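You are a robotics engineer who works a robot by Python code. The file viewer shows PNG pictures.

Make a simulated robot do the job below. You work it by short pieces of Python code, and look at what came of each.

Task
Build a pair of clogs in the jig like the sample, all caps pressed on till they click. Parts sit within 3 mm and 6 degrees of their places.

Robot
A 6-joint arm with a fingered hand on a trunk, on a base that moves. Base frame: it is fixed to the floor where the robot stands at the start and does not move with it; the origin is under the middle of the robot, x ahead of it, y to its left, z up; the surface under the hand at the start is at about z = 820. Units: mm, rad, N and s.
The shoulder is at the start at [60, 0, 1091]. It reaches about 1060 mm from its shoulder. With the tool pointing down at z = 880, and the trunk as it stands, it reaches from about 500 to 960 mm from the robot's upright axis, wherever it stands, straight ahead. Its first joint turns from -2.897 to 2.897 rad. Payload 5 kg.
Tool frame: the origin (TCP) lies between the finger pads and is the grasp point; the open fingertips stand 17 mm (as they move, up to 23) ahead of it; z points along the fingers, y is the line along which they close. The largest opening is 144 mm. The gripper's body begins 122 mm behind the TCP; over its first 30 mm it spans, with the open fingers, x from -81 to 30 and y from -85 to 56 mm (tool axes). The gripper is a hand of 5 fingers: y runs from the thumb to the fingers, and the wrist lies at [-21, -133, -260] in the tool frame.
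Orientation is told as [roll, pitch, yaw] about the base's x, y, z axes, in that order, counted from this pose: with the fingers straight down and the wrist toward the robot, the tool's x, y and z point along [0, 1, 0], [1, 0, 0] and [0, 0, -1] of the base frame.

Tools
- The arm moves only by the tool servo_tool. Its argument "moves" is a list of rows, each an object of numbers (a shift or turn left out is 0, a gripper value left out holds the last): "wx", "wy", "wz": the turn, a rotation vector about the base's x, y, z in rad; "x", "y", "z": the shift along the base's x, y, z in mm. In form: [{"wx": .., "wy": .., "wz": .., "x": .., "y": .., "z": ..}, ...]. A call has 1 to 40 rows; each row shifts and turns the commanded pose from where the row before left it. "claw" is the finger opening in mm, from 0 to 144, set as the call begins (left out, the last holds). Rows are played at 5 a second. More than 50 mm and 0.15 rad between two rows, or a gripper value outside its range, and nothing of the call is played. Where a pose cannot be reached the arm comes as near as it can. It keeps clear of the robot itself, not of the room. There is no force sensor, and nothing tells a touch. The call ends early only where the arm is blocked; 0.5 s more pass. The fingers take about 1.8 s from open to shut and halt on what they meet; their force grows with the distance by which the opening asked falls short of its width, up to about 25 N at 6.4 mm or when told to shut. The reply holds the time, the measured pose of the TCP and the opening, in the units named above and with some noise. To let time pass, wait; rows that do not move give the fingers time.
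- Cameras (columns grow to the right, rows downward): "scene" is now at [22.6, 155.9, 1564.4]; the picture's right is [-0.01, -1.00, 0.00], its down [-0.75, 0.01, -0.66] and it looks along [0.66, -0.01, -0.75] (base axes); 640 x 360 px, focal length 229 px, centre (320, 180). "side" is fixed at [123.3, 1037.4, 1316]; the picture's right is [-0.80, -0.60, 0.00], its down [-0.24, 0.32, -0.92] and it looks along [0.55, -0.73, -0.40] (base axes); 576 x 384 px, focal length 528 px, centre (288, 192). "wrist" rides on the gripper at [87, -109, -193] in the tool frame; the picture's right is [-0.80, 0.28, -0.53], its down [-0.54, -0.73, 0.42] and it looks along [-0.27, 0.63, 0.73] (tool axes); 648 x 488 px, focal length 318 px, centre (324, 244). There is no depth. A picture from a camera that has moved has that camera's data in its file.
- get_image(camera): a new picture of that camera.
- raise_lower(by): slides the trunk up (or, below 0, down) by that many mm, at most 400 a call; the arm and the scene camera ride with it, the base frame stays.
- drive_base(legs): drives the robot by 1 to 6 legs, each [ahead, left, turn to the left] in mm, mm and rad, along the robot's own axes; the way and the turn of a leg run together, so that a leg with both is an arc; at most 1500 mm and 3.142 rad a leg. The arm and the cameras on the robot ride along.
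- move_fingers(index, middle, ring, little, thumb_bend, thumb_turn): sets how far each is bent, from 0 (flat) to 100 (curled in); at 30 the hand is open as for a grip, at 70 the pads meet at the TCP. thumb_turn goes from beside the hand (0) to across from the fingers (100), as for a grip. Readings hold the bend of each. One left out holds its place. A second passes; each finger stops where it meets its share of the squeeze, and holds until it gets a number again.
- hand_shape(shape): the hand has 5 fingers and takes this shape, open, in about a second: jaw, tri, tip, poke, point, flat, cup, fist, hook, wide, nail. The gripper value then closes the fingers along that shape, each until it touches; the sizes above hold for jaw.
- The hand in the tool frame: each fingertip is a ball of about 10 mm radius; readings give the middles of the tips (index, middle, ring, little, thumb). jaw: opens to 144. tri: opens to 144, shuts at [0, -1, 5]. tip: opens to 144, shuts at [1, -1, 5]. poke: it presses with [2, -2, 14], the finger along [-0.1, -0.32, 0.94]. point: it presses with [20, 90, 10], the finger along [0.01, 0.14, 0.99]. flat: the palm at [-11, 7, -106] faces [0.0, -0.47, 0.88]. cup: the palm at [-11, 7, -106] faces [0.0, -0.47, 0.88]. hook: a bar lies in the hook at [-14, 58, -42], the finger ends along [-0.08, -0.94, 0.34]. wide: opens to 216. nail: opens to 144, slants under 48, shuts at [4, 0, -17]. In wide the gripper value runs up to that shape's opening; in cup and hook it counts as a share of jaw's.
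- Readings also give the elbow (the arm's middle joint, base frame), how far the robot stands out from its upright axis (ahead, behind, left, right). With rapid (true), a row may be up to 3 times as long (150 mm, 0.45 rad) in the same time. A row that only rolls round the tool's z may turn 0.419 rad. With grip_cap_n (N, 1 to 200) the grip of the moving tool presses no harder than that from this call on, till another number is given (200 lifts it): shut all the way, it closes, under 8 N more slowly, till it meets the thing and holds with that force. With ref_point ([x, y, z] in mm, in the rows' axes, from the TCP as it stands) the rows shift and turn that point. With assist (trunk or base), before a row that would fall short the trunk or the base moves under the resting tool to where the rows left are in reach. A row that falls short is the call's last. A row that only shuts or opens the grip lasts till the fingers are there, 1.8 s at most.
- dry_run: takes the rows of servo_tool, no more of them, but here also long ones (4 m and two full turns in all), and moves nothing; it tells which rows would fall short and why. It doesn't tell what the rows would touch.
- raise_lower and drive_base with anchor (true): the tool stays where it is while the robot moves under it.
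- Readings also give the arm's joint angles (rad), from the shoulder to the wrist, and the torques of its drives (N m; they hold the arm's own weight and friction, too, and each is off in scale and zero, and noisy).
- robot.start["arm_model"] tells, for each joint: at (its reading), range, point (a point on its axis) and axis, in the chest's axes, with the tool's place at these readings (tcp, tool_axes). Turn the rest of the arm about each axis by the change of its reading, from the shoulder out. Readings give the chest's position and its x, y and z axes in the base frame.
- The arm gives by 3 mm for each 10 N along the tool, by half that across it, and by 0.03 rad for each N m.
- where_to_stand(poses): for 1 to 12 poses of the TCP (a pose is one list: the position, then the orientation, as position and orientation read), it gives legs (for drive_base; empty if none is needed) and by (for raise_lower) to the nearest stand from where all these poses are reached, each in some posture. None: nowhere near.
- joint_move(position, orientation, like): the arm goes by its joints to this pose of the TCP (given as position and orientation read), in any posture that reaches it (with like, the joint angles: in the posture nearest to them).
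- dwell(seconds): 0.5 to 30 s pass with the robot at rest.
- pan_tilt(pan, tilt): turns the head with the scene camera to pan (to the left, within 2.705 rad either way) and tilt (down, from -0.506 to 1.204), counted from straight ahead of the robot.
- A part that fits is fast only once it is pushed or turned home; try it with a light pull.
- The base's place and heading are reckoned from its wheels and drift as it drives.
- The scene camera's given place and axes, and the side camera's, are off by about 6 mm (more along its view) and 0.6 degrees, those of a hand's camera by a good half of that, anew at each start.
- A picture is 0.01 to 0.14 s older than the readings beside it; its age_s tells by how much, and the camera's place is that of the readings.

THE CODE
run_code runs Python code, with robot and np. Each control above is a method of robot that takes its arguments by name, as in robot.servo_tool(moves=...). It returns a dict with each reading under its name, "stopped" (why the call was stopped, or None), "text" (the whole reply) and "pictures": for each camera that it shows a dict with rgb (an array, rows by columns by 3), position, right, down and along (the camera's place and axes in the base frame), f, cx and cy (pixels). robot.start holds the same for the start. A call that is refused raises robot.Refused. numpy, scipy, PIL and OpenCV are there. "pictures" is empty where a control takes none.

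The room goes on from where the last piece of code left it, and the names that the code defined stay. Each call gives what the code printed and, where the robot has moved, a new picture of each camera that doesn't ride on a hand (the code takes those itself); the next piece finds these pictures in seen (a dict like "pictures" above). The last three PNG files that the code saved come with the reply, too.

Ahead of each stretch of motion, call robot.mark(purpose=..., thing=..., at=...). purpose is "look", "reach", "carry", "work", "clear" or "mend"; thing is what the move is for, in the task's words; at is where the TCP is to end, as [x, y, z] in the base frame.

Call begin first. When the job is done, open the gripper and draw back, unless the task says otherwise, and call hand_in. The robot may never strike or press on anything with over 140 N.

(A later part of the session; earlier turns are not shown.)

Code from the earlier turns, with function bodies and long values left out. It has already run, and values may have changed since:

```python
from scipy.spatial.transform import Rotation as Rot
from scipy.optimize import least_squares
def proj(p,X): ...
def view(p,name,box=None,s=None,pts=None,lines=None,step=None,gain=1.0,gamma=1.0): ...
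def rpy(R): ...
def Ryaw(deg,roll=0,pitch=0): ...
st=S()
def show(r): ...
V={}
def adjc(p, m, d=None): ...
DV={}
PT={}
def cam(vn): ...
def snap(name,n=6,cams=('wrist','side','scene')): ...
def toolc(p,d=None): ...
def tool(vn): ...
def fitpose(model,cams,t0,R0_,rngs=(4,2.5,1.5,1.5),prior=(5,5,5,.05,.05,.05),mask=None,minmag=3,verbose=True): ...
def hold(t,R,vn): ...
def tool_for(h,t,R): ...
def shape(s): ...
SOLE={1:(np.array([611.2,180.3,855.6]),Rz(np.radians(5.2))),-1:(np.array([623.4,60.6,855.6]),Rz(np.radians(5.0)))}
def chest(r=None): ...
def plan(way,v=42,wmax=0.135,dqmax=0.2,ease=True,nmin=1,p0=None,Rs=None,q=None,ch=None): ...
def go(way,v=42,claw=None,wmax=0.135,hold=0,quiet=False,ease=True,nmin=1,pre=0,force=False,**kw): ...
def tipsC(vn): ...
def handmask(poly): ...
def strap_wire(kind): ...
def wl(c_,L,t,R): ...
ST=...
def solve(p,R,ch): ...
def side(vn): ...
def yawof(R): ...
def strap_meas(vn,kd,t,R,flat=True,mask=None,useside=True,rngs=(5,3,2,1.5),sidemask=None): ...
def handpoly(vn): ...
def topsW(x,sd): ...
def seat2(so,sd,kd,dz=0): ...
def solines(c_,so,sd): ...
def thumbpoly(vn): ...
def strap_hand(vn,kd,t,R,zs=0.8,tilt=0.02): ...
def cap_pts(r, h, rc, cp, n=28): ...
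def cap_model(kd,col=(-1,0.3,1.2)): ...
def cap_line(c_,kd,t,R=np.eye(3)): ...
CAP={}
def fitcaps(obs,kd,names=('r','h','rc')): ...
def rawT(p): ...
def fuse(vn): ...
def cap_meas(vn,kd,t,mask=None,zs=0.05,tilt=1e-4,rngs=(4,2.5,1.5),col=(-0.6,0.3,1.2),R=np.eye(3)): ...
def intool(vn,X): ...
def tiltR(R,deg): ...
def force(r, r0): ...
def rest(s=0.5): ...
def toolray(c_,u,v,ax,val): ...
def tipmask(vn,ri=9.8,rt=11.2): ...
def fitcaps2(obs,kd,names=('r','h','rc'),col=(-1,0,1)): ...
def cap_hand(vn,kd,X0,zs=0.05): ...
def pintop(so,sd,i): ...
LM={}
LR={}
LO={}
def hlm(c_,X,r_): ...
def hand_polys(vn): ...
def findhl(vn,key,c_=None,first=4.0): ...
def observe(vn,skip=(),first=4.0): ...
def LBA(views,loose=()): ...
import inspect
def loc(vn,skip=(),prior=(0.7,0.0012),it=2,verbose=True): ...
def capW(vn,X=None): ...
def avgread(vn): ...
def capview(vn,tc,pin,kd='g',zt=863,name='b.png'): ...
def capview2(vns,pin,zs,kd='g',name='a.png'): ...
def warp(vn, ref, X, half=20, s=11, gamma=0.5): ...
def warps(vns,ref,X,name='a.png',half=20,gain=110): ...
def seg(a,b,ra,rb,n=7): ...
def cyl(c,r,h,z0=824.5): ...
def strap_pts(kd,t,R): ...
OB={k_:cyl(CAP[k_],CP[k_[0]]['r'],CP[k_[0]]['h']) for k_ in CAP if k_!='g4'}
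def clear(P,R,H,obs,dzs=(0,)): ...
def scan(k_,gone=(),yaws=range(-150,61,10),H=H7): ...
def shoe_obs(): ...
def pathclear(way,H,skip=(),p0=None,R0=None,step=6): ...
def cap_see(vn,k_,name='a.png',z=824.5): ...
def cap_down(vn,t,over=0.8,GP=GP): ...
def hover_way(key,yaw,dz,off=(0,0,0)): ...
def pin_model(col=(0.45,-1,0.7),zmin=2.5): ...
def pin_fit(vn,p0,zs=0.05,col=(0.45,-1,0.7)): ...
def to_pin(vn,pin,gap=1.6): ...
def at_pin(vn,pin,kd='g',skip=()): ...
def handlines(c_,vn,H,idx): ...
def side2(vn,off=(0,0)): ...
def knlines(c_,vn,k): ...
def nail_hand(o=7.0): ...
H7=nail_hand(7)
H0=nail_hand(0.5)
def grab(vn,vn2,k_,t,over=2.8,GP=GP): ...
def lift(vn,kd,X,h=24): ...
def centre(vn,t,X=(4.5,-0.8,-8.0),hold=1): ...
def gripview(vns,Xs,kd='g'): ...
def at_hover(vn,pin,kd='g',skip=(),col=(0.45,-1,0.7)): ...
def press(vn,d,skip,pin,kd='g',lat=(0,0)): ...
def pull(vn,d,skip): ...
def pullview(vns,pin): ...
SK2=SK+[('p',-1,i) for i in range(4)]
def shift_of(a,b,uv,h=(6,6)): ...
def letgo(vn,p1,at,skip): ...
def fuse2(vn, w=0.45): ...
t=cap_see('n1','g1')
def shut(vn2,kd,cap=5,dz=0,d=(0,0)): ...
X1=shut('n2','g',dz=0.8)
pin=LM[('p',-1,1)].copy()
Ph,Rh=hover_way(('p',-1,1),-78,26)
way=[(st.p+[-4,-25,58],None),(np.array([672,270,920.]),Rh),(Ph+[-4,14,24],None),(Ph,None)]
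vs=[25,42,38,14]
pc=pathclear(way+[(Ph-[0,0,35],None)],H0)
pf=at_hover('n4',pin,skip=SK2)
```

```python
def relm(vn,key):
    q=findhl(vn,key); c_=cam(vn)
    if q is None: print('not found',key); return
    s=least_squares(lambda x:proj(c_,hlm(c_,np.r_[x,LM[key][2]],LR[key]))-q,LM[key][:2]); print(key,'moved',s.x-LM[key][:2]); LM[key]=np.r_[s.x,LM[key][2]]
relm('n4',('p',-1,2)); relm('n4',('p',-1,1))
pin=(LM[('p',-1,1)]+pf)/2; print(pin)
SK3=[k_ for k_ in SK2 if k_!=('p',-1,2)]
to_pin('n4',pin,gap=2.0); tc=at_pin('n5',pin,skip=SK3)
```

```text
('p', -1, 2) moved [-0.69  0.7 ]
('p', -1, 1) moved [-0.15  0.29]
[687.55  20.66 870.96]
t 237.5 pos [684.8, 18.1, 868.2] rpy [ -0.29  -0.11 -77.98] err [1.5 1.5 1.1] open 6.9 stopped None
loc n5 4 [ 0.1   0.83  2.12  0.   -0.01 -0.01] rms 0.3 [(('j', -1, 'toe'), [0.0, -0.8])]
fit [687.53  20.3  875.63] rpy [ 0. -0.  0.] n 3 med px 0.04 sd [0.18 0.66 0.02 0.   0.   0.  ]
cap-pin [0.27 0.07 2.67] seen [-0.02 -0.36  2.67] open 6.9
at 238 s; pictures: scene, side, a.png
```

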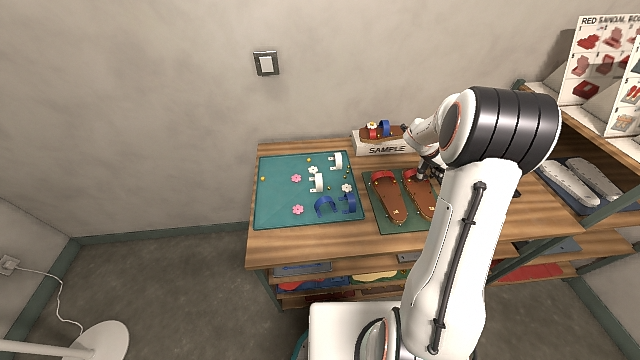

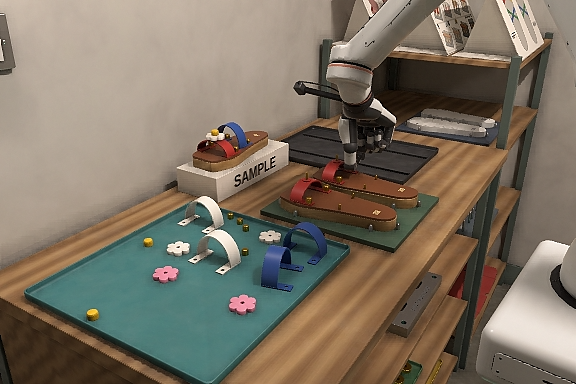

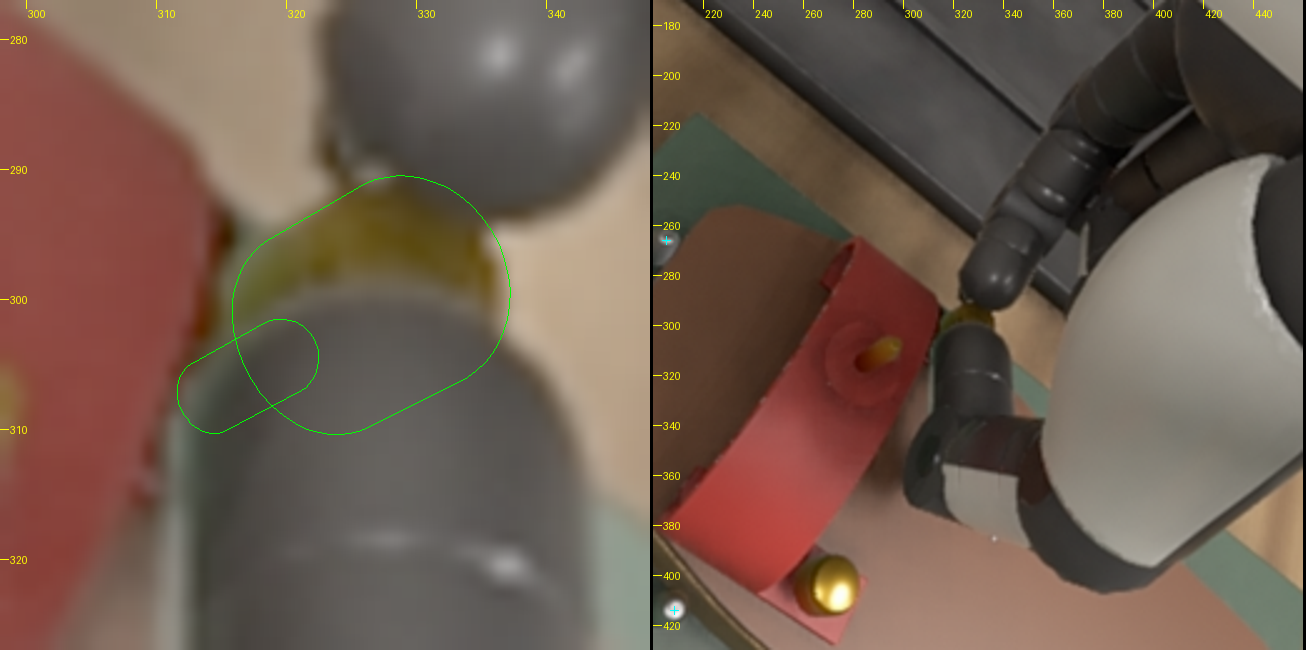

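```python
r0=st.last
robot.mark(purpose='work',thing='gold cap',at=(st.p-[0,0,11.5]).tolist())
r=go([(st.p+[-0.2,0,-8.2],None)],v=2.8,ease=False,hold=1); print('force',force(r,r0), r['fingertips'][0],r['fingertips'][4])
tc=at_pin('n6',pin,skip=SK3)
```

```text
t 238.4 pos [684.8, 17.5, 861.2] rpy [ -0.4   -0.06 -77.98] err [1.7 0.9 2.3] open 6.6 stopped None
force (array([ 2.13,  0.4 , -0.5 ]), 0.7312267378457451) [5.4, 12.4, -16.2] [2.8, -15.5, -17.3]
loc n6 4 [ 0.59  0.83  0.77  0.   -0.03 -0.03] rms 0.32 [(('j', -1, 'toe'), [-0.0, -0.9])]
fit [687.93  20.7  868.18] rpy [ 0.  0. -0.] n 2 med px 0.06 sd [0.58 1.39 0.03 0.   0.   0.  ]
cap-pin [ 0.38  0.03 -4.79] seen [ 0.37  0.03 -4.79] open 6.6
at 238 s; pictures: scene, side, a.png
```

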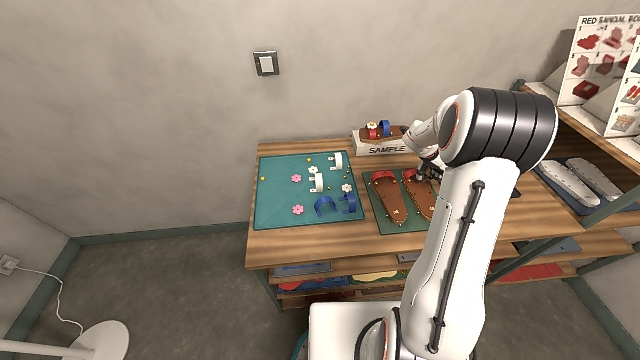

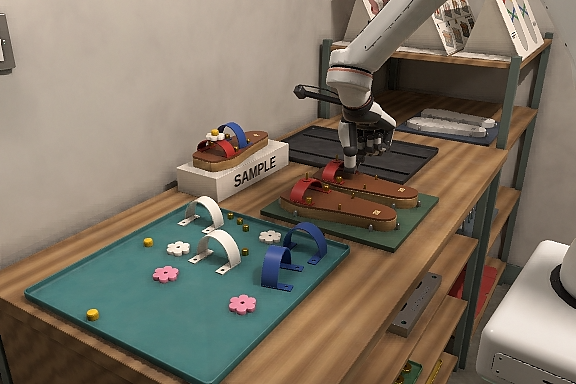

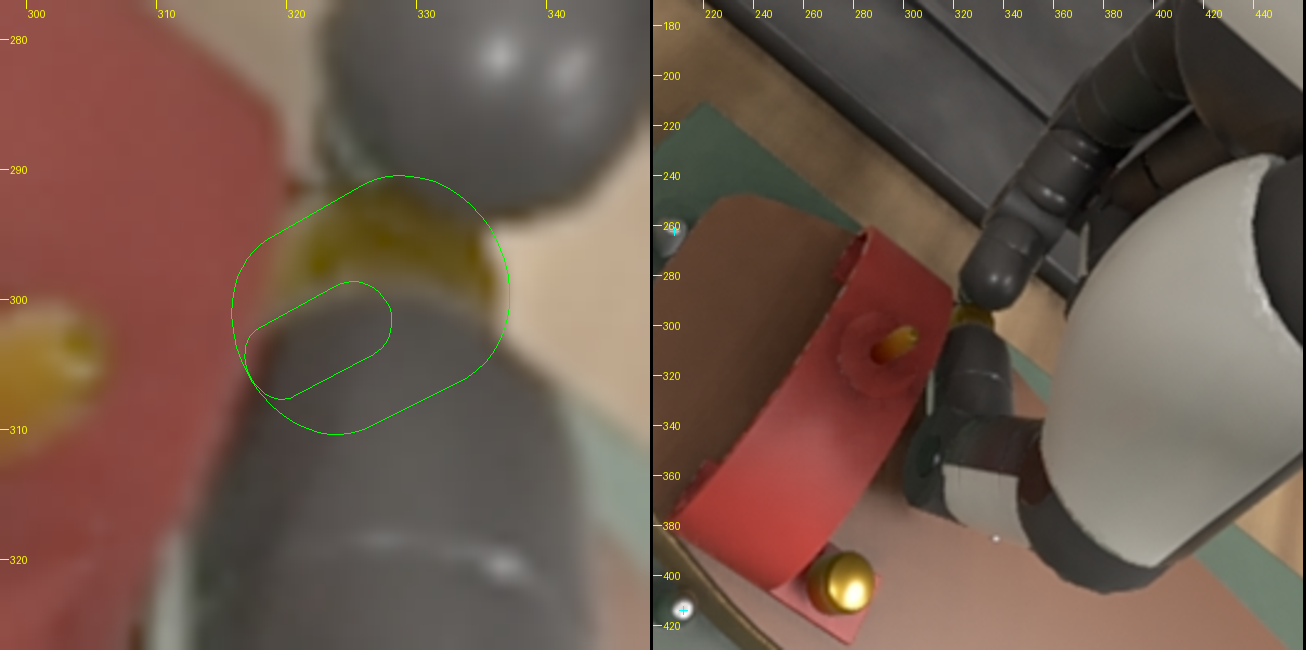

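```python
off=tool('n6')[0][2]-st.p[2]
df=press('n7',10.6,SK2,pin,lat=(-0.3,0)); pull('n8',df-off+6.8,SK2); pullview(['n6','n7','n8'],pin)
def lifts(a,b,items):
    for nm,X in items: print(nm,np.round(shift_of(side(a)['rgb'],side(b)['rgb'],proj(side(a),X)+[1.1,0],(4,5)),2))
lifts('n7','n8',[('hr pin',LM[('p',-1,3)]-[0,0,3]),('hl pin',LM[('p',-1,2)]-[0,0,3]),('t',LM[('t',-1)]-[0,0,6]),('cap tl',LM[('p',-1,0)])])
```

```text
t 239.9 pos [685.4, 16.8, 857.5] rpy [  0.06  -0.46 -78.09] err [2.6 0.2 9.2] open 7.4 stopped None
loc n7 3 [-0.17  1.06  2.22  0.01  0.   -0.01] rms 0.22 []
press force (array([-3.67,  2.2 , 17.2 ]), 14.49989519449854) tool [683.48  17.8  859.36] deflection 11.04302804224551 cap z 866.1523279864723
t 241.3 pos [683.8, 17.1, 865.3] rpy [ -0.29  -0.11 -78.04] err [1.  0.5 1.7] open 6.2 stopped None
loc n8 3 [-0.28  0.5   1.82  0.    0.01  0.  ] rms 0.25 []
pull force (array([-0.58,  0.9 , -0.75]), -1.2865188430355834) tool [682.82  18.45 865.08] open 6.2
hr pin [ 0.08 -0.53]
hl pin [0.09 0.08]
t [ 0.1  -0.18]
cap tl [-0.01 -0.13]
at 241 s; pictures: scene, side, a.png, b.png
```

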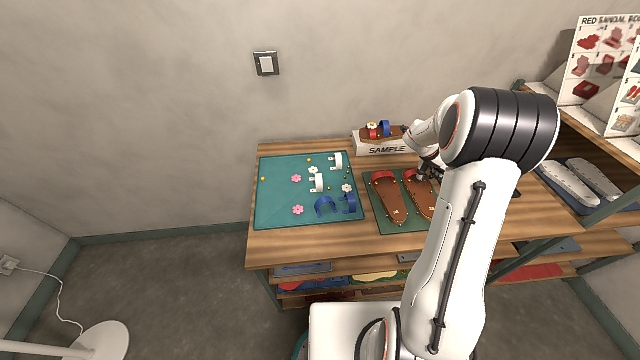

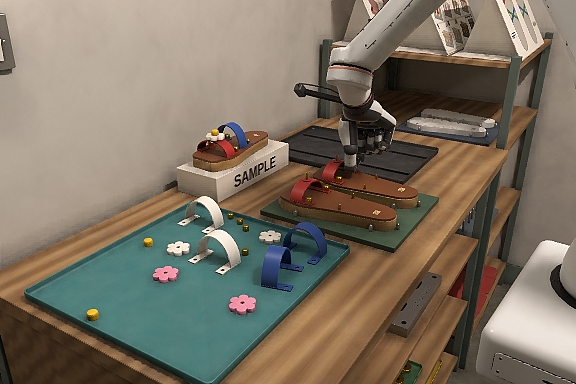

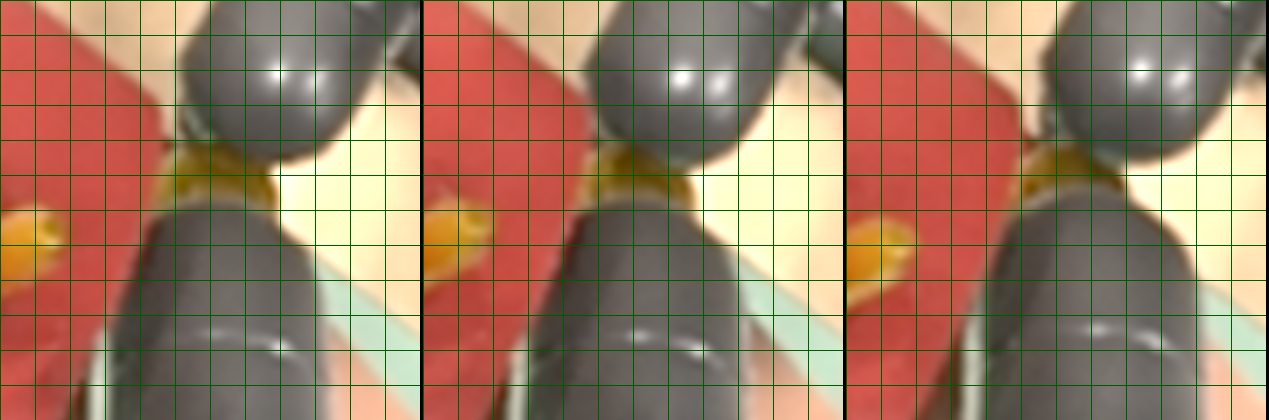

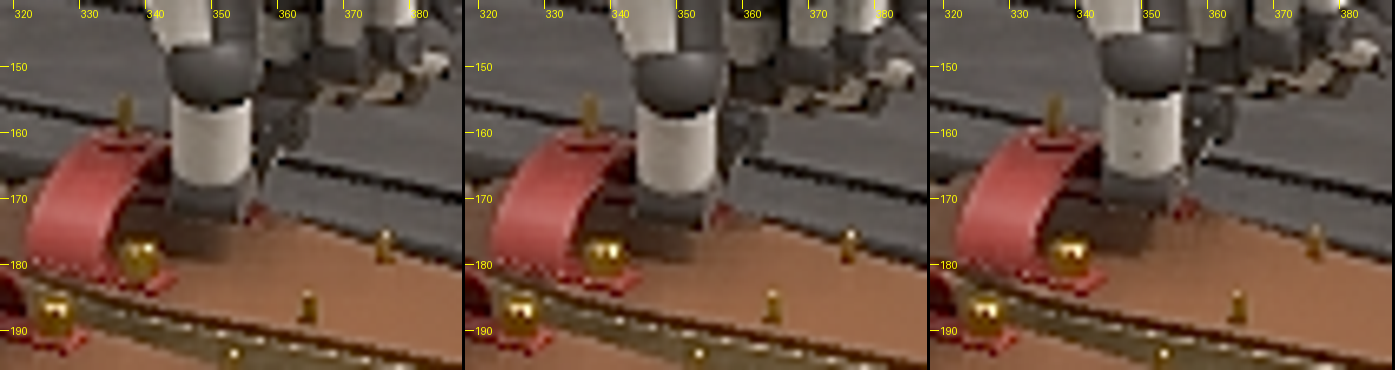

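```python
OB['cm11']=cyl(pin,6,12,863)
print(chest(st.last)[0])
def sp(t,R,u=27,z=54): return t+R@[u,0,z]
poses={'b1':(sp(*ST['b1']),-81.9),'b2':(sp(*ST['b2']),19.3),'bL':(sp(*seat2(SOLE,1,'blue')),5),'bR':(sp(*seat2(SOLE,-1,'blue')),5.4),
 'g5':(CAP['g5']-[0,0,8],-25),'g6':(CAP['g6']-[0,0,8],-128),'g7':(CAP['g7']-[0,0,8],18),'g8':(CAP['g8']-[0,0,8],6),
 'hL0':(LM[('p',1,2)]-[0,0,14],-91),'hL1':(LM[('p',1,3)]-[0,0,14],-74),'hR0':(LM[('p',-1,2)]-[0,0,14],-91),'hR1':(LM[('p',-1,3)]-[0,0,14],-74),
 'y1':(CAP['y1']-[0,0,8],-60),'y2':(CAP['y2']-[0,0,8],-60),'fw1':(PT['fw1']-[0,0,10],-60),'fw2':(PT['fw2']-[0,0,10],-60),'tL':(LM[('t',1)],-85),'tR':(LM[('t',-1)],-85)}
c0=chest(st.last)
for dz in(0,-80,-130,-180):
    ch=(c0[0]+[0,0,dz],c0[1]); s=''
    for k_,(p_,y) in poses.items():
        q=solve(p_,Ryaw(y),ch); s+=f' {k_}:'+('--' if q is None else f'{q[1]:.1f}/{q[0][4]:.1f}')
    print(dz,s)
    print('   min q6 over yaw',[(k_,round(min((solve(poses[k_][0]+[0,0,h],Ryaw(y),ch) or ([9]*6,0))[0][4] for y in range(-30,21,5)),2)) for k_,h in(('b2',40),('bL',0),('bL',50),('g7',0),('g7',60))])
```

```text
[  58.4  297.4 1091.1]
0  b1:0.6/1.2 b2:0.2/0.1 bL:0.4/0.4 bR:0.6/0.6 g5:0.5/0.5 g6:0.9/2.0 g7:0.8/0.3 g8:0.8/0.2 hL0:0.5/1.1 hL1:0.4/0.8 hR0:0.6/1.0 hR1:0.5/0.7 y1:0.9/1.4 y2:0.8/1.7 fw1:1.2/1.2 fw2:0.6/0.9 tL:0.8/1.2 tR:0.9/1.1
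   min q6 over yaw [('b2', np.float64(0.15)), ('bL', np.float64(0.16)), ('bL', np.float64(0.31)), ('g7', np.float64(0.06)), ('g7', np.float64(0.2))]
-80  b1:0.6/1.4 b2:0.3/0.3 bL:0.4/0.6 bR:0.7/0.7 g5:0.5/0.6 g6:0.7/2.1 g7:0.8/0.4 g8:0.8/0.3 hL0:0.6/1.3 hL1:0.5/1.0 hR0:0.6/1.2 hR1:0.6/0.8 y1:0.9/1.5 y2:0.8/1.8 fw1:1.2/1.3 fw2:0.6/1.0 tL:0.9/1.4 tR:1.0/1.2
   min q6 over yaw [('b2', np.float64(0.41)), ('bL', np.float64(0.4)), ('bL', np.float64(0.55)), ('g7', np.float64(0.25)), ('g7', np.float64(0.39))]
-130  b1:0.7/1.5 b2:0.3/0.5 bL:0.5/0.7 bR:0.7/0.8 g5:0.5/0.7 g6:0.6/2.3 g7:0.8/0.5 g8:0.9/0.4 hL0:0.6/1.4 hL1:0.5/1.1 hR0:0.7/1.3 hR1:0.6/0.9 y1:0.9/1.6 y2:0.7/1.9 fw1:1.2/1.4 fw2:0.7/1.1 tL:1.0/1.5 tR:1.0/1.3
   min q6 over yaw [('b2', np.float64(0.57)), ('bL', np.float64(0.55)), ('bL', np.float64(0.7)), ('g7', np.float64(0.37)), ('g7', np.float64(0.52))]
-180  b1:0.7/1.7 b2:0.4/0.6 bL:0.6/0.8 bR:0.8/1.0 g5:0.6/0.8 g6:0.4/2.5 g7:0.8/0.6 g8:0.9/0.5 hL0:0.7/1.5 hL1:0.6/1.2 hR0:0.7/1.4 hR1:0.7/1.0 y1:0.8/1.7 y2:0.6/2.0 fw1:1.2/1.5 fw2:0.7/1.2 tL:1.0/1.6 tR:1.1/1.4
   min q6 over yaw [('b2', np.float64(0.72)), ('bL', np.float64(0.7)), ('bL', np.float64(0.85)), ('g7', np.float64(0.5)), ('g7', np.float64(0.65))]
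at 241 s; pictures: none, as the robot has not moved
```

```python
p1=st.p+[0,0,-2.2]
Rb=Ryaw(-81.9); Pb=sp(*ST['b1'])-Rb@[-2,0,0]; print(Pb)
way=[(p1+[-1,0,24],None),(p1+[-8,18,58],None),(np.array([640,200,940.]),Rb),(np.r_[Pb[:2],935],Rb)]; vs=[12,30,42,36]
pc=pathclear(way,H7,['cm11'],p0=p1); print(pc, plan(way,vs)[3])
assert min(a[0] for a in pc[1:])>2
letgo('n9',p1,way[1][0],SK2)
robot.mark(purpose='reach',thing='blue strap',at=Pb.tolist())
go(way,v=vs)
snap('o0'); 
shape('tri')
r=robot.raise_lower(by=-130,anchor=True); st.last=r; print(r['text'][:600]); show(r); print(chest(r)[0])
snap('o1')
```

```text
[604.13 333.62 878.8 ]
[(np.float64(6.2), 'red-1'), (np.float64(11.2), 'red-1'), (np.float64(35.1), 'red-1'), (np.float64(59.1), 'red1')] {'n': 13, 'err': np.float64(0.0), 'q6': np.float64(0.83), 'marg': np.float64(0.58), 'q': array([-0.36,  0.27,  1.98, -1.09,  1.37,  1.77])}
t 241.9 pos [683.2, 17.7, 861.6] rpy [ -0.46  -0.06 -77.98] err [0.4 1.1 0.2] open 6.1 stopped None
22.5 243.6
loc n9 3 [-0.46 -0.22  2.24 -0.02  0.01  0.02] rms 0.22 []
t 247.3 pos [604.2, 335.0, 936.6] rpy [ -0.29  -0.17 -81.76] err [0.1 1.4 1.6] open 22.5 stopped None
tri 138.7 [[9.9, 77.9, 5.8], [-14.1, 78.1, 5.5], [-35.2, -9.1, -77.9], [-51.0, -13.0, -88.6], [0.7, -80.9, 3.3]] [32.0, 32.0, 95.0, 96.0, 31.0, 97.0]
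time_s: 250.6
position: [607.4, 334.5, 935.9]
orientation: [-0.003, -0.003, -1.427]
opening: 141.9
shape: tri
bend: [30.0, 30.0, 95.0, 96.0, 31.0, 97.0]
fingertips: [[12.7, 81.3, 4.3], [-11.7, 82.2, 5.0], [-35.2, -9.1, -77.9], [-51.0, -13.0, -88.6], [-0.2, -82.8, 3.0]]
joint angles: [-0.358, 0.12, 0.0, 1.82, -1.152, 1.679, 1.452]
joint torques: [0.44, -19.49, 0.62, -15.19, -2.71, -0.39, 0.13]
elbow: [192.6, 326.7, 1310.2]
trunk travel left (down, up): [-370.0, 220.0]
robot x, y, heading: [57.2, 296.9, -0.0]
stands out: [635.0, 319.0, 319.0, 319.0]
chest position: [57.8, 299.3, 962.7]
chest axe
t 250.6 pos [607.4, 334.5, 935.9] rpy [ -0.17  -0.17 -81.76] err [3.3 0.9 0.9] open 141.9 stopped None
[ 57.8 299.3 962.7]
at 251 s; pictures: scene, side
```

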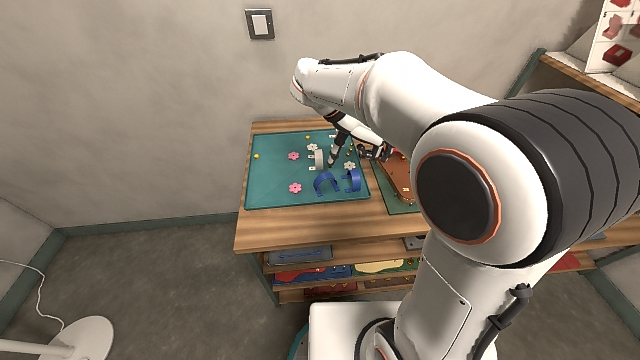

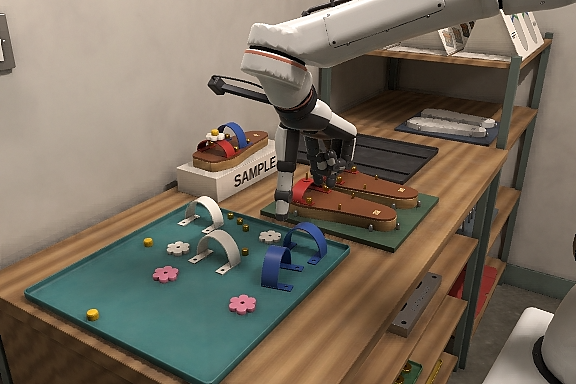

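```python
SKJ=['t','p']
for vn in('o0','o1'): loc(vn,skip=SKJ); print(tool(vn)[0],list(LO[vn]))
c_=cam('o1'); t,R=strap_meas('o1','blue',*ST['b1'])
view(c_,'a.png',None,2,gamma=0.8,lines=wl(c_,strap_wire('blue'),t,R),pts=[proj(c_,hlm(c_,LM[k_],LR[k_])) for k_ in LM])
c_=cam('o0'); view(c_,'b.png',None,2,gamma=0.8,lines=wl(c_,strap_wire('blue'),t,R),pts=[proj(c_,hlm(c_,LM[k_],LR[k_])) for k_ in LM])
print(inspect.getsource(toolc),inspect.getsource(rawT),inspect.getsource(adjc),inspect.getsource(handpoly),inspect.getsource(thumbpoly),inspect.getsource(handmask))
```

```text
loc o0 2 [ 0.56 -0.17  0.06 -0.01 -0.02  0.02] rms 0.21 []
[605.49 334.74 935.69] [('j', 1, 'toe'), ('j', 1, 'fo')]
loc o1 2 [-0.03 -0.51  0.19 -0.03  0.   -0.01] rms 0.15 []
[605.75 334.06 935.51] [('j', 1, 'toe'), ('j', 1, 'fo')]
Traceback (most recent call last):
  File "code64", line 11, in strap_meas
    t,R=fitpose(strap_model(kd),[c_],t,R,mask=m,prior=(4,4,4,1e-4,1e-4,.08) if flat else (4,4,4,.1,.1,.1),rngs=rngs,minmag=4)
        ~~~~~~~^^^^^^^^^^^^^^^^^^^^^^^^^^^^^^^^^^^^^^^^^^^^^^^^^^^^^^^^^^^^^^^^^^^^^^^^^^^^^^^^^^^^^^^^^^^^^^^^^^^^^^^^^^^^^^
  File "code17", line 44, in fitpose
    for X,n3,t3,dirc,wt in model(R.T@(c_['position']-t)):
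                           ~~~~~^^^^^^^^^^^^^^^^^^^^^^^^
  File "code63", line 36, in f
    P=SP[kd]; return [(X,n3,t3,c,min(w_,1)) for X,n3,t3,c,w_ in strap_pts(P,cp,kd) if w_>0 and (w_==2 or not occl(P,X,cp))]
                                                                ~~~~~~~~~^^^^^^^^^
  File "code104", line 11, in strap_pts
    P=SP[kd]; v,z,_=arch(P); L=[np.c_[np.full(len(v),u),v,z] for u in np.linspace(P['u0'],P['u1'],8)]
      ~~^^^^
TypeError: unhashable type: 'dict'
at 251 s; pictures: none, as the robot has not moved
```

```python
import linecache,re,ast
defs={}
for i in range(1,200):
    src=''.join(linecache.getlines('code%d'%i))
    if not src: continue
    try: tr=ast.parse(src)
    except Exception: continue
    for n in tr.body:
        if isinstance(n,ast.FunctionDef): defs.setdefault(n.name,[]).append((i,ast.get_source_segment(src,n)))
print({k:[a for a,_ in v] for k,v in defs.items() if len(v)>1 and v[-1][0]>=92 and v[0][0]<92})
strap_cloud=strap_pts
old=[s for i,s in defs['strap_pts'] if i<100][-1]; print(old); exec(old,globals())
```

```text
{'clear': [20, 107], 'pin_model': [49, 115], 'strap_pts': [63, 104]}
at 251 s; pictures: none, as the robot has not moved
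```

```python
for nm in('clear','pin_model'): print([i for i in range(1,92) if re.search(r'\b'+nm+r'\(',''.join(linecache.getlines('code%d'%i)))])
c_=cam('o1'); t,R=strap_meas('o1','blue',*ST['b1'])
view(c_,'a.png',None,2,gamma=0.8,lines=wl(c_,strap_wire('blue'),t,R),pts=[proj(c_,hlm(c_,LM[k_],LR[k_])) for k_ in LM])
c_=cam('o0'); view(c_,'b.png',None,2,gamma=0.8,lines=wl(c_,strap_wire('blue'),t,R),pts=[proj(c_,hlm(c_,LM[k_],LR[k_])) for k_ in LM])
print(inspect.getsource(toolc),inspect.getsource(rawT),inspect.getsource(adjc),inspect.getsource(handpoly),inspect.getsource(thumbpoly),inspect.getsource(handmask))
```

```text
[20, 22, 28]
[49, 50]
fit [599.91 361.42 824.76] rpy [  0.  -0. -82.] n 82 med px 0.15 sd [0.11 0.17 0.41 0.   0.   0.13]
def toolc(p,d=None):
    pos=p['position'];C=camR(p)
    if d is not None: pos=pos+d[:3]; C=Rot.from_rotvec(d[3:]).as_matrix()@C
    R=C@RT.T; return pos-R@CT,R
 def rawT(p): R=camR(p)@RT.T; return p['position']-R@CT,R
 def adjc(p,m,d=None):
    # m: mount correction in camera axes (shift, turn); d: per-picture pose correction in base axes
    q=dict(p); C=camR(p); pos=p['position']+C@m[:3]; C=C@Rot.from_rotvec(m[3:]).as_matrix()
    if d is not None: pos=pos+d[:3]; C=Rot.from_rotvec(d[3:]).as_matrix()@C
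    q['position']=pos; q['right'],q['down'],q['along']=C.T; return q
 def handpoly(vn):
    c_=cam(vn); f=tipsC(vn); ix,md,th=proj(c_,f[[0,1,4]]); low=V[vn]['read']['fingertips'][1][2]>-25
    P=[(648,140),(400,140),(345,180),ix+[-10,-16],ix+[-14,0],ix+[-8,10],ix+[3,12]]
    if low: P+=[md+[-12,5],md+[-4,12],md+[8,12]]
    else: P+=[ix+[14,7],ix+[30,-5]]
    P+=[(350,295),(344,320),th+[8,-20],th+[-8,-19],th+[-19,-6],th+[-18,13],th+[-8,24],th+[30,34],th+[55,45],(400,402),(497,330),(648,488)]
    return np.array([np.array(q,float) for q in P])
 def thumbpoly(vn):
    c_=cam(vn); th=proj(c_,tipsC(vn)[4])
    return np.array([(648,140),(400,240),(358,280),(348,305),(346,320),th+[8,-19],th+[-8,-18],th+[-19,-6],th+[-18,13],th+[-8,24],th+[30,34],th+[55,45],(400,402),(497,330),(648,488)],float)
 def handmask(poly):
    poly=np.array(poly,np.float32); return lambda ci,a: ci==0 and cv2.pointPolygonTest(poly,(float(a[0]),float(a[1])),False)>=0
at 251 s; pictures: a.png, b.png
```

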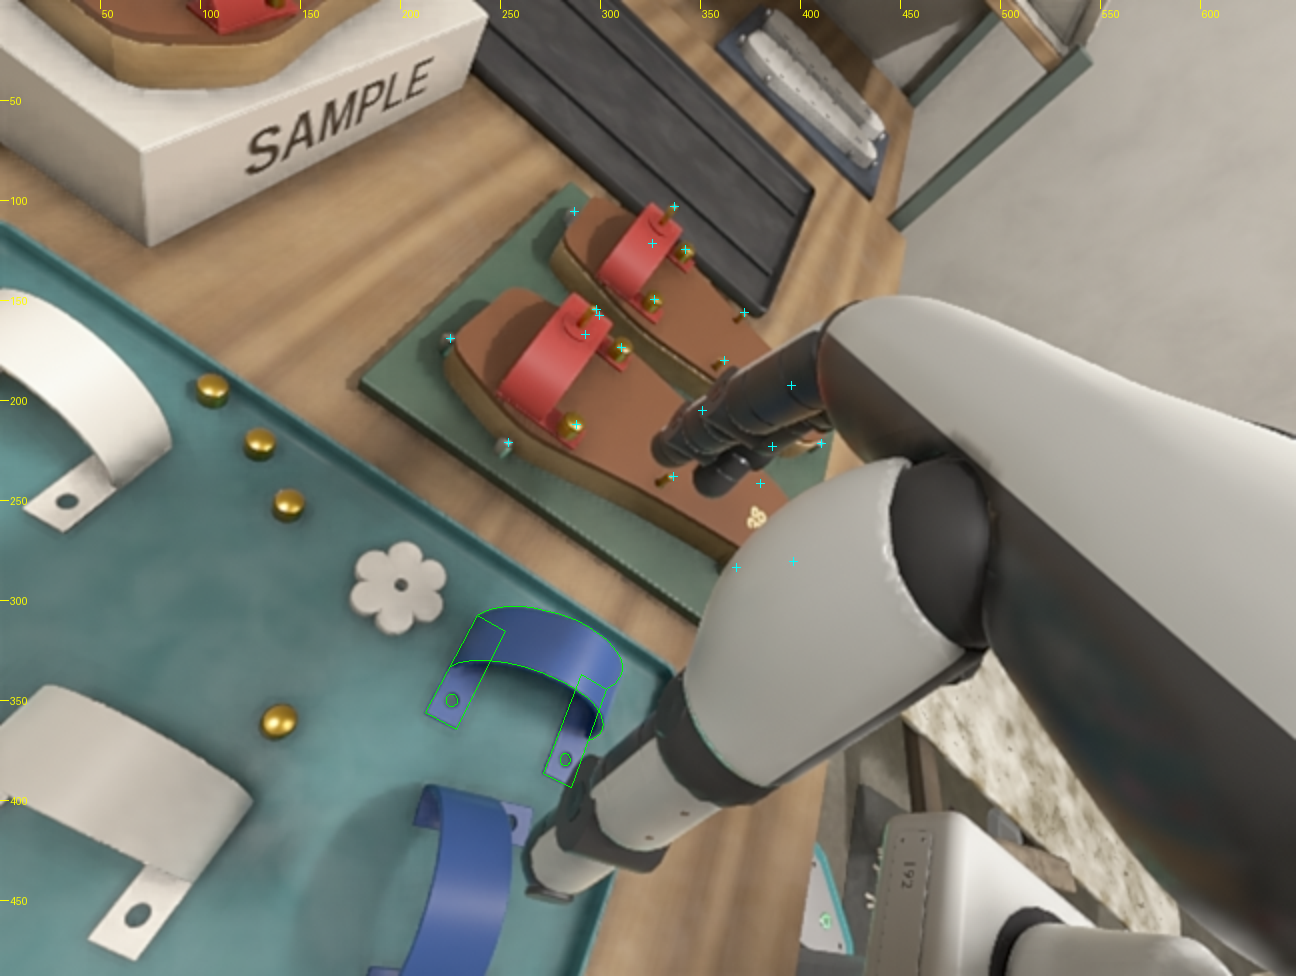

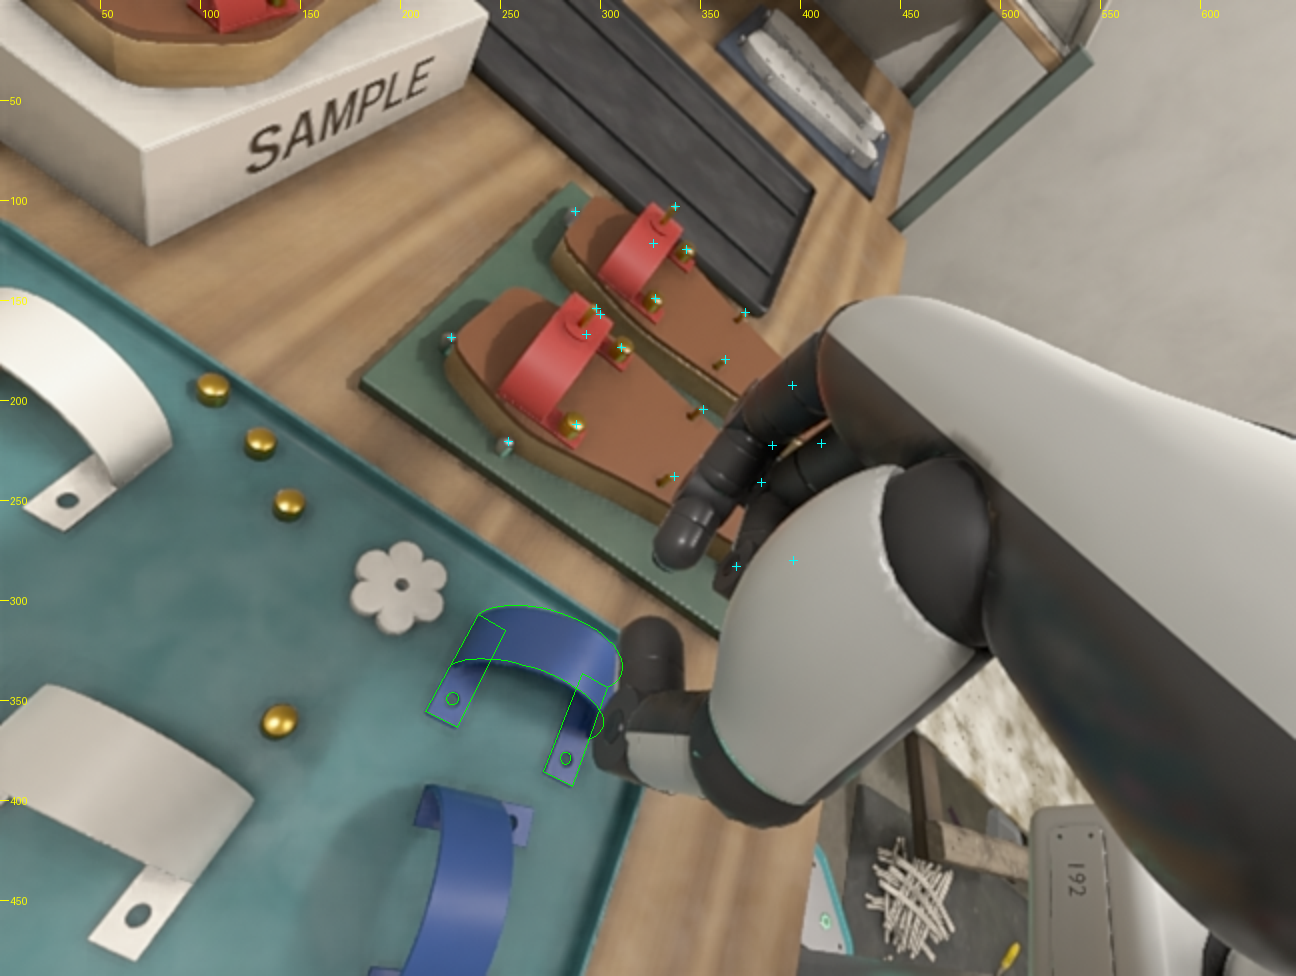

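```python
ST['b1']=(t,R); ch0=chest(st.last)
c_=cam('o1')
for k_ in('g5','g6','g7','g8'):
    t_,_=fitpose(cap_model('g',(-0.8,0.1,1.1)),[c_],CAP[k_],np.eye(3),prior=(4,4,0.05,1e-4,1e-4,1e-4),rngs=(5,3,1.5),minmag=2.5,verbose=False); print(k_,t_,t_-CAP[k_])
    if k_=='g5': CAP[k_]=t_
T_,Q=tool('o1'); Rb=Ryaw(-82.0); Pb=sp(t,R)+2*Rb[:,0]
st.p=T_+[-0.4,-0.5,0.3]   # the trunk move has set the aim anew; only differences count
d=Pb-T_; print(d)
go([(st.p+[d[0],d[1],-22],Rb),(st.p+d,Rb)],v=[5,8],claw=46,hold=1,grip_cap_n=25)
snap('o2'); loc('o2',skip=SKJ); c_=cam('o2'); t,R=strap_meas('o2','blue',*ST['b1']); print('tool in strap',R.T@(tool('o2')[0]-t),[np.round(R.T@(f-t),1) for f in tipsC('o2')[[0,1,4]]])
view(c_,'a.png',(200,170,460,430),4,gamma=0.7,lines=wl(c_,strap_wire('blue'),t,R))
```

```text
g5 [682.92 411.34 824.5 ] [ 2.22 -0.66 -0.  ]
g6 [742.63 340.77 824.5 ] [-0.17  0.17 -0.  ]
g7 [771.4 326.1 824.5] [-0.7  0.6 -0. ]
g8 [802.7  319.55 824.5 ] [-0.7   0.35 -0.  ]
[ -0.1    0.91 -56.75]
t 252.9 pos [607.9, 334.6, 878.3] rpy [ -0.29  -0.29 -81.76] err [ 2.7  0.1 -0.8] open 45.8 stopped None
loc o2 2 [-0.12 -0.21 -0.16 -0.    0.01 -0.01] rms 0.3 []
fit [599.74 361.45 825.85] rpy [ -0.    -0.   -81.91] n 52 med px 0.17 sd [0.11 0.23 0.52 0.   0.   0.13]
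tool in strap [27.32  2.03 52.02] [array([60.3, 14.3, 47. ]), array([60.4, -9.9, 46.8]), array([-6.8,  2.7, 48. ])]
at 253 s; pictures: scene, side, a.png
```

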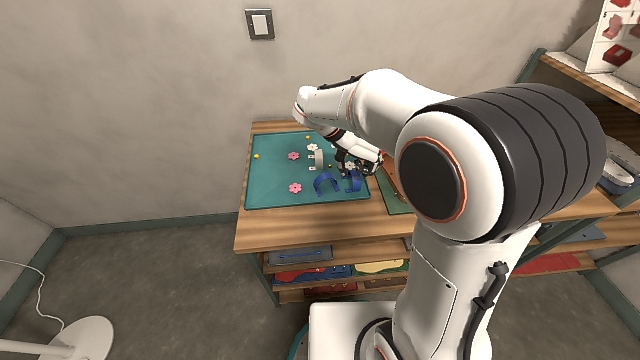

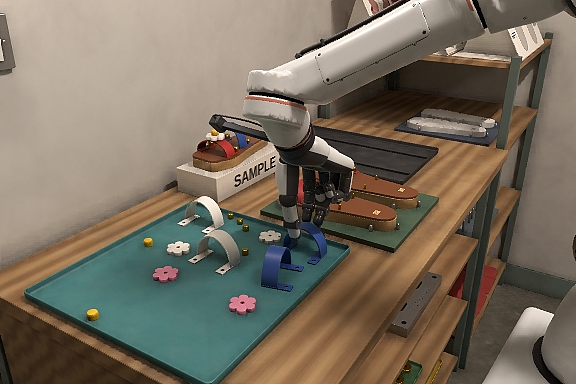

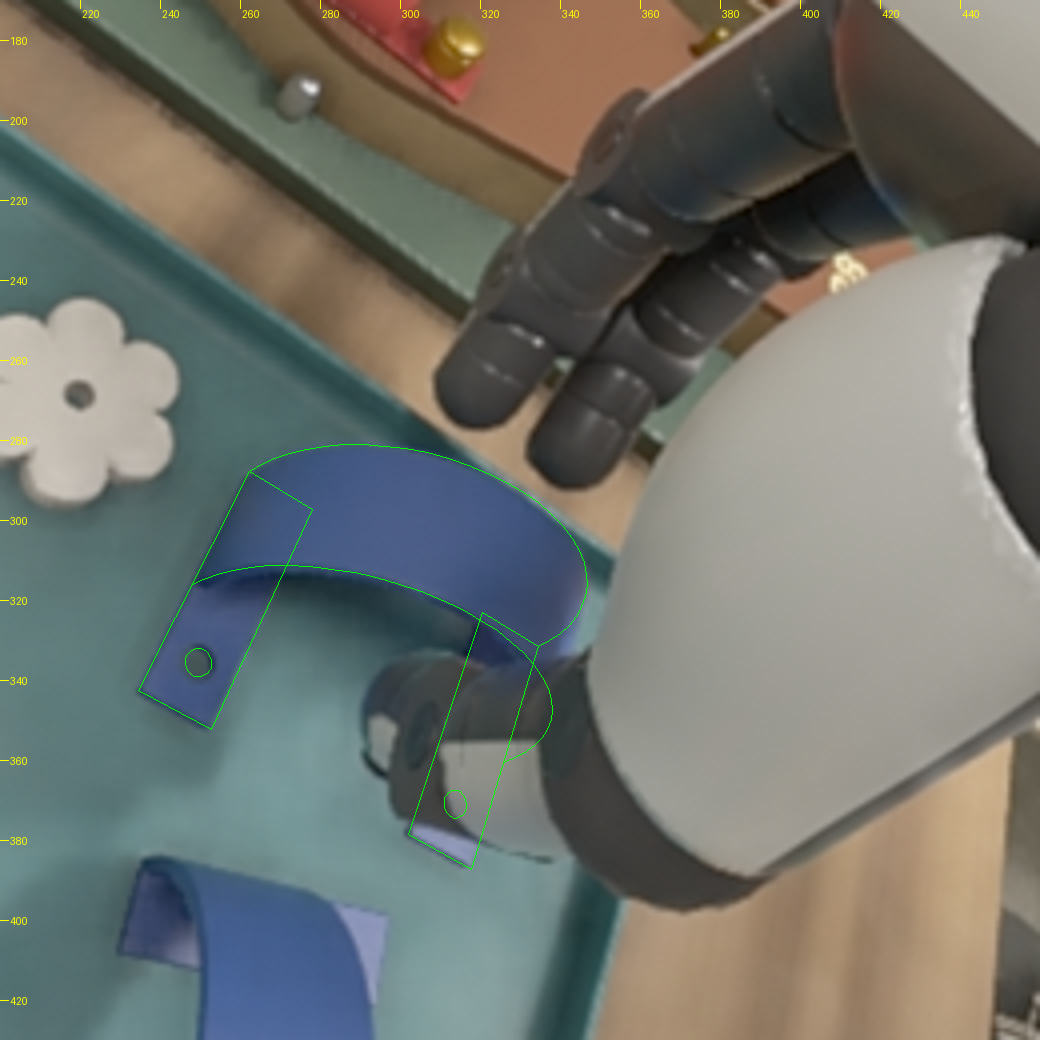

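```python
r=go([(st.p,None)],claw=8,grip_cap_n=9,hold=3)
sR=seat2(SOLE,-1,'blue')
robot.mark(purpose='carry',thing='blue strap',at=sp(*sR).tolist())
r=go([(st.p+[0,0,16],None)],v=8,ease=False)
snap('o3'); loc('o3',skip=SKJ); c_=cam('o3'); t,R=strap_hand('o3','blue',ST['b1'][0]+[0,0,16],ST['b1'][1],zs=1.5,tilt=0.04)
hb=hold(t,R,'o3'); print('held',hb[0],'tips',[np.round(R.T@(f-t),1) for f in tipsC('o3')[[0,1,4]]])
view(c_,'a.png',(200,170,460,430),4,gamma=0.7,lines=wl(c_,strap_wire('blue'),t,R))
sv=side2('o3',(0.7,0)); uv=proj(sv,t+[0,-20,25]); view(sv,'b.png',(uv[0]-45,uv[1]-35,uv[0]+45,uv[1]+35),12,lines=wl(sv,strap_wire('blue'),t,R))
```

```text
t 254.6 pos [606.5, 335.5, 878.8] rpy [ -0.29  -0.17 -81.76] err [ 1.3  1.  -0.3] open 26.3 stopped None
t 255.5 pos [606.1, 334.9, 894.3] rpy [ -0.17  -0.17 -81.76] err [ 0.9  0.4 -0.8] open 26.3 stopped None
loc o3 3 [-0.07 -0.26  0.15 -0.04 -0.   -0.  ] rms 0.37 [(('j', 1, 'toe'), [0.7, 0.4])]
fit [598.3  361.55 841.45] rpy [ -1.29   0.67 -81.65] n 75 med px 0.19 sd [0.13 0.19 0.4  0.75 0.4  0.18]
held [ -2.49 -27.61  52.03] tips [array([48.7, 14. , 47.3]), array([ 49.5, -10.2,  48.1]), array([ 4.2,  1.9, 48.3])]
at 255 s; pictures: scene, side, a.png, b.png
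```

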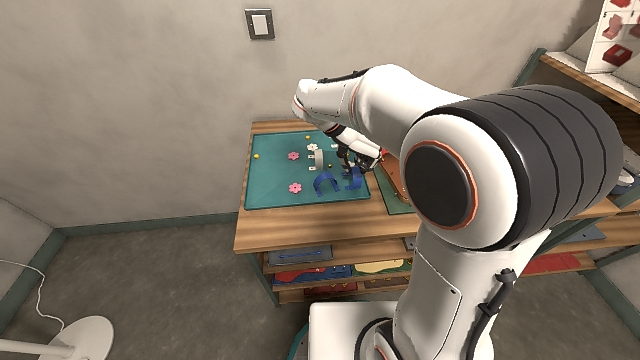

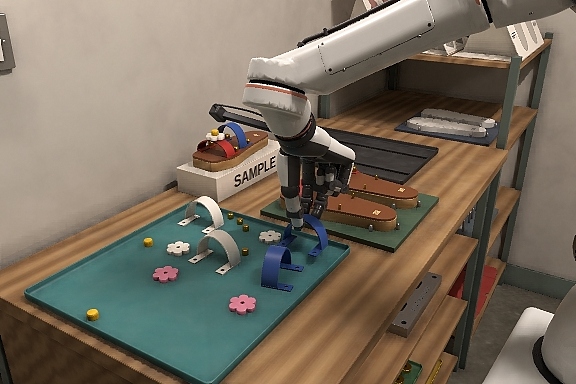

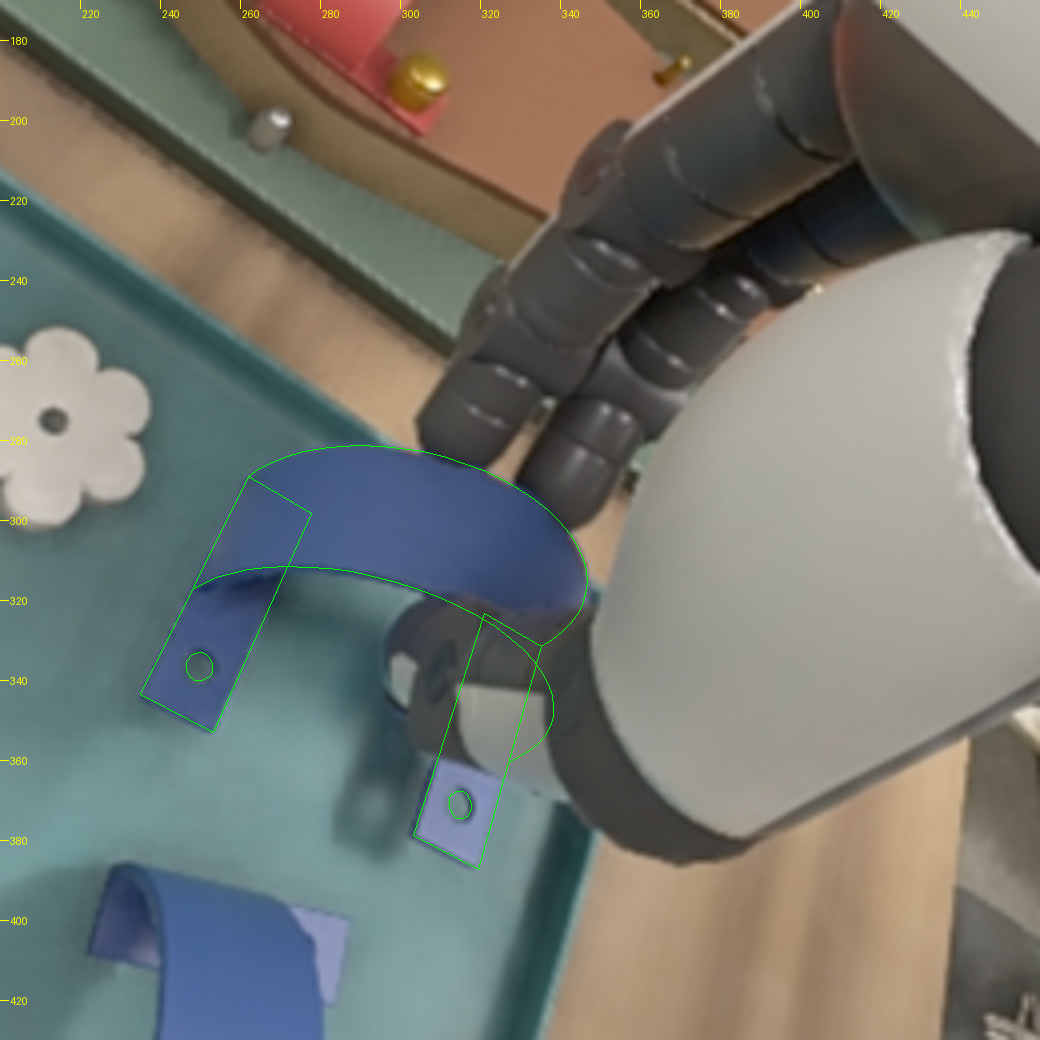

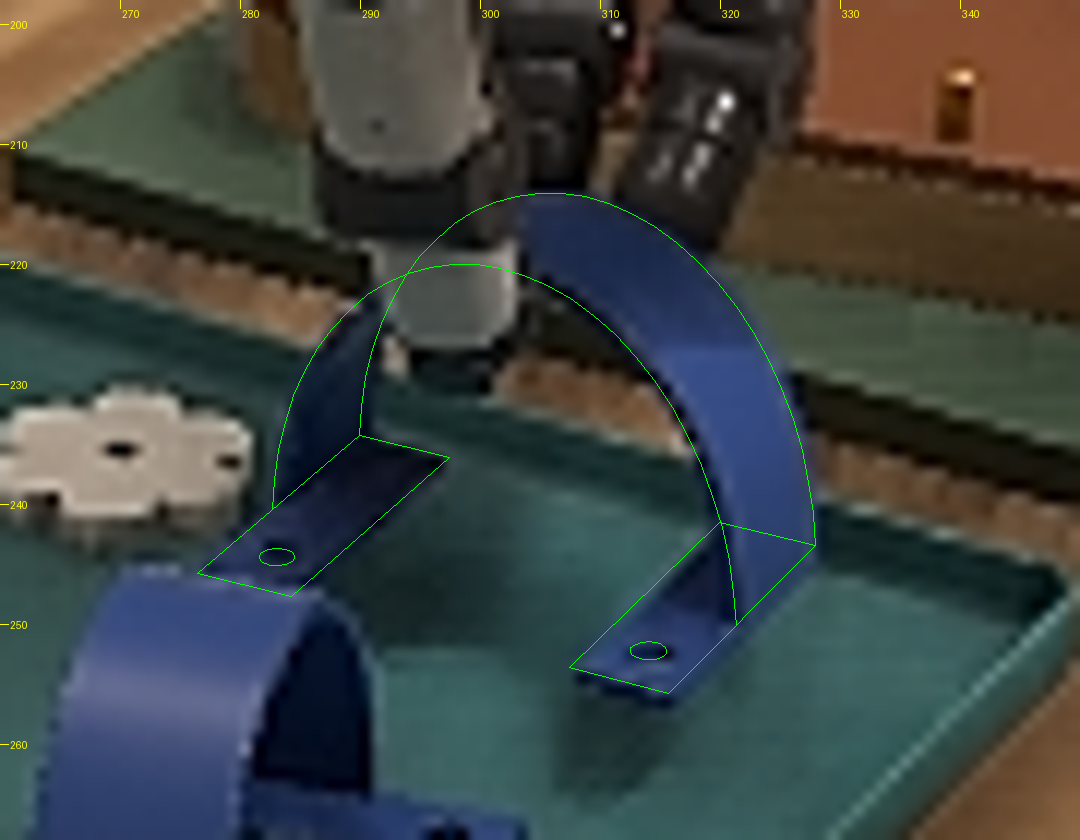

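```python
def tri_hand(o=13):
    S=seg([0,-10-o,4],[0,-22-o*.8,-28],11,13)+seg([0,-22-o*.8,-28],[0,-48,-75],13,17)
    for x in(11,-13): S+=seg([x,10+o,5],[x,28+o*.8,-25],10,12)+seg([x,28+o*.8,-25],[x,62,-95],12,15)
    for x,dz in((-36,-12),(-55,-23)): S+=seg([x,45,-43+dz],[x,0,-43+dz],12,12)
    return np.array([s[0] for s in S]),np.array([s[1] for s in S])
def with_strap(H,hb):
    X=strap_cloud('blue',hb[0],hb[1]); return np.vstack([H[0],X]),np.r_[H[1],np.ones(len(X))]
def half_tilt(t,R,vn,k=0.5):
    e=Rot.from_matrix(R).as_euler('xyz'); R2=Rot.from_euler('xyz',[e[0]*k,e[1]*k,e[2]]).as_matrix(); return hold(t,R2,vn)
hb=half_tilt(t,R,'o3'); OB.pop('b1')
for sd in(1,-1):
    for i in(2,3): OB['pin%d%d'%(sd,i)]=cyl(LM[('p',sd,i)],2,12,861)
Ph,Rh=tool_for(hb,*seat2(SOLE,-1,'blue',20)); print(Ph,np.degrees(rpy(Rh)))
way=[(st.p+[0,-6,40],None),(np.array([628,170,946.]),Ryaw(-15)),(Ph+[0,8,8],Rh),(Ph,None)]; vs=[20,36,36,12]
pc=pathclear(way,with_strap(tri_hand(),hb)); print(pc,plan(way,vs)[3]); assert min(a[0] for a in pc)>5
go(way,v=vs,hold=1)
snap('o4'); loc('o4',skip=SKJ); print(list(LO['o4']))
c_=cam('o4'); T_,Q=tool('o4'); t,R=strap_hand('o4','blue',T_+Q@hb[0],Q@hb[1],zs=0.8,tilt=0.015)
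view(c_,'a.png',(130,130,480,470),3.1,gamma=0.7,lines=wl(c_,strap_wire('blue'),t,R),pts=[proj(c_,hlm(c_,LM[k_],LR[k_])) for k_ in LM])
```

```text
[647.08  63.12 932.62] [ 0.43 -0.58  5.15]
[(np.float64(18.6), 'fw2'), (np.float64(17.1), 'pin12'), (np.float64(16.3), 'pin-12'), (np.float64(9.9), 'pin-12')] {'n': 20, 'err': np.float64(0.0), 'q6': np.float64(0.64), 'marg': np.float64(0.47), 'q': array([ 0.6 ,  0.13,  1.82,  0.38,  0.88, -1.28])}
t 260.7 pos [647.3, 64.2, 932.0] rpy [ 0.23 -0.57  5.16] err [ 0.2  1.1 -0.6] open 26.3 stopped None
loc o4 4 [ 0.03 -0.56 -0.06 -0.02  0.    0.02] rms 0.25 []
[('j', 1, 'fi'), ('j', 1, 'hi'), ('j', -1, 'fi'), ('j', -1, 'hi')]
fit [620.22  58.26 879.87] rpy [-0.08  1.56  5.72] n 74 med px 0.17 sd [0.22 0.19 0.61 0.5  0.68 0.18]
at 261 s; pictures: scene, side, a.png
```

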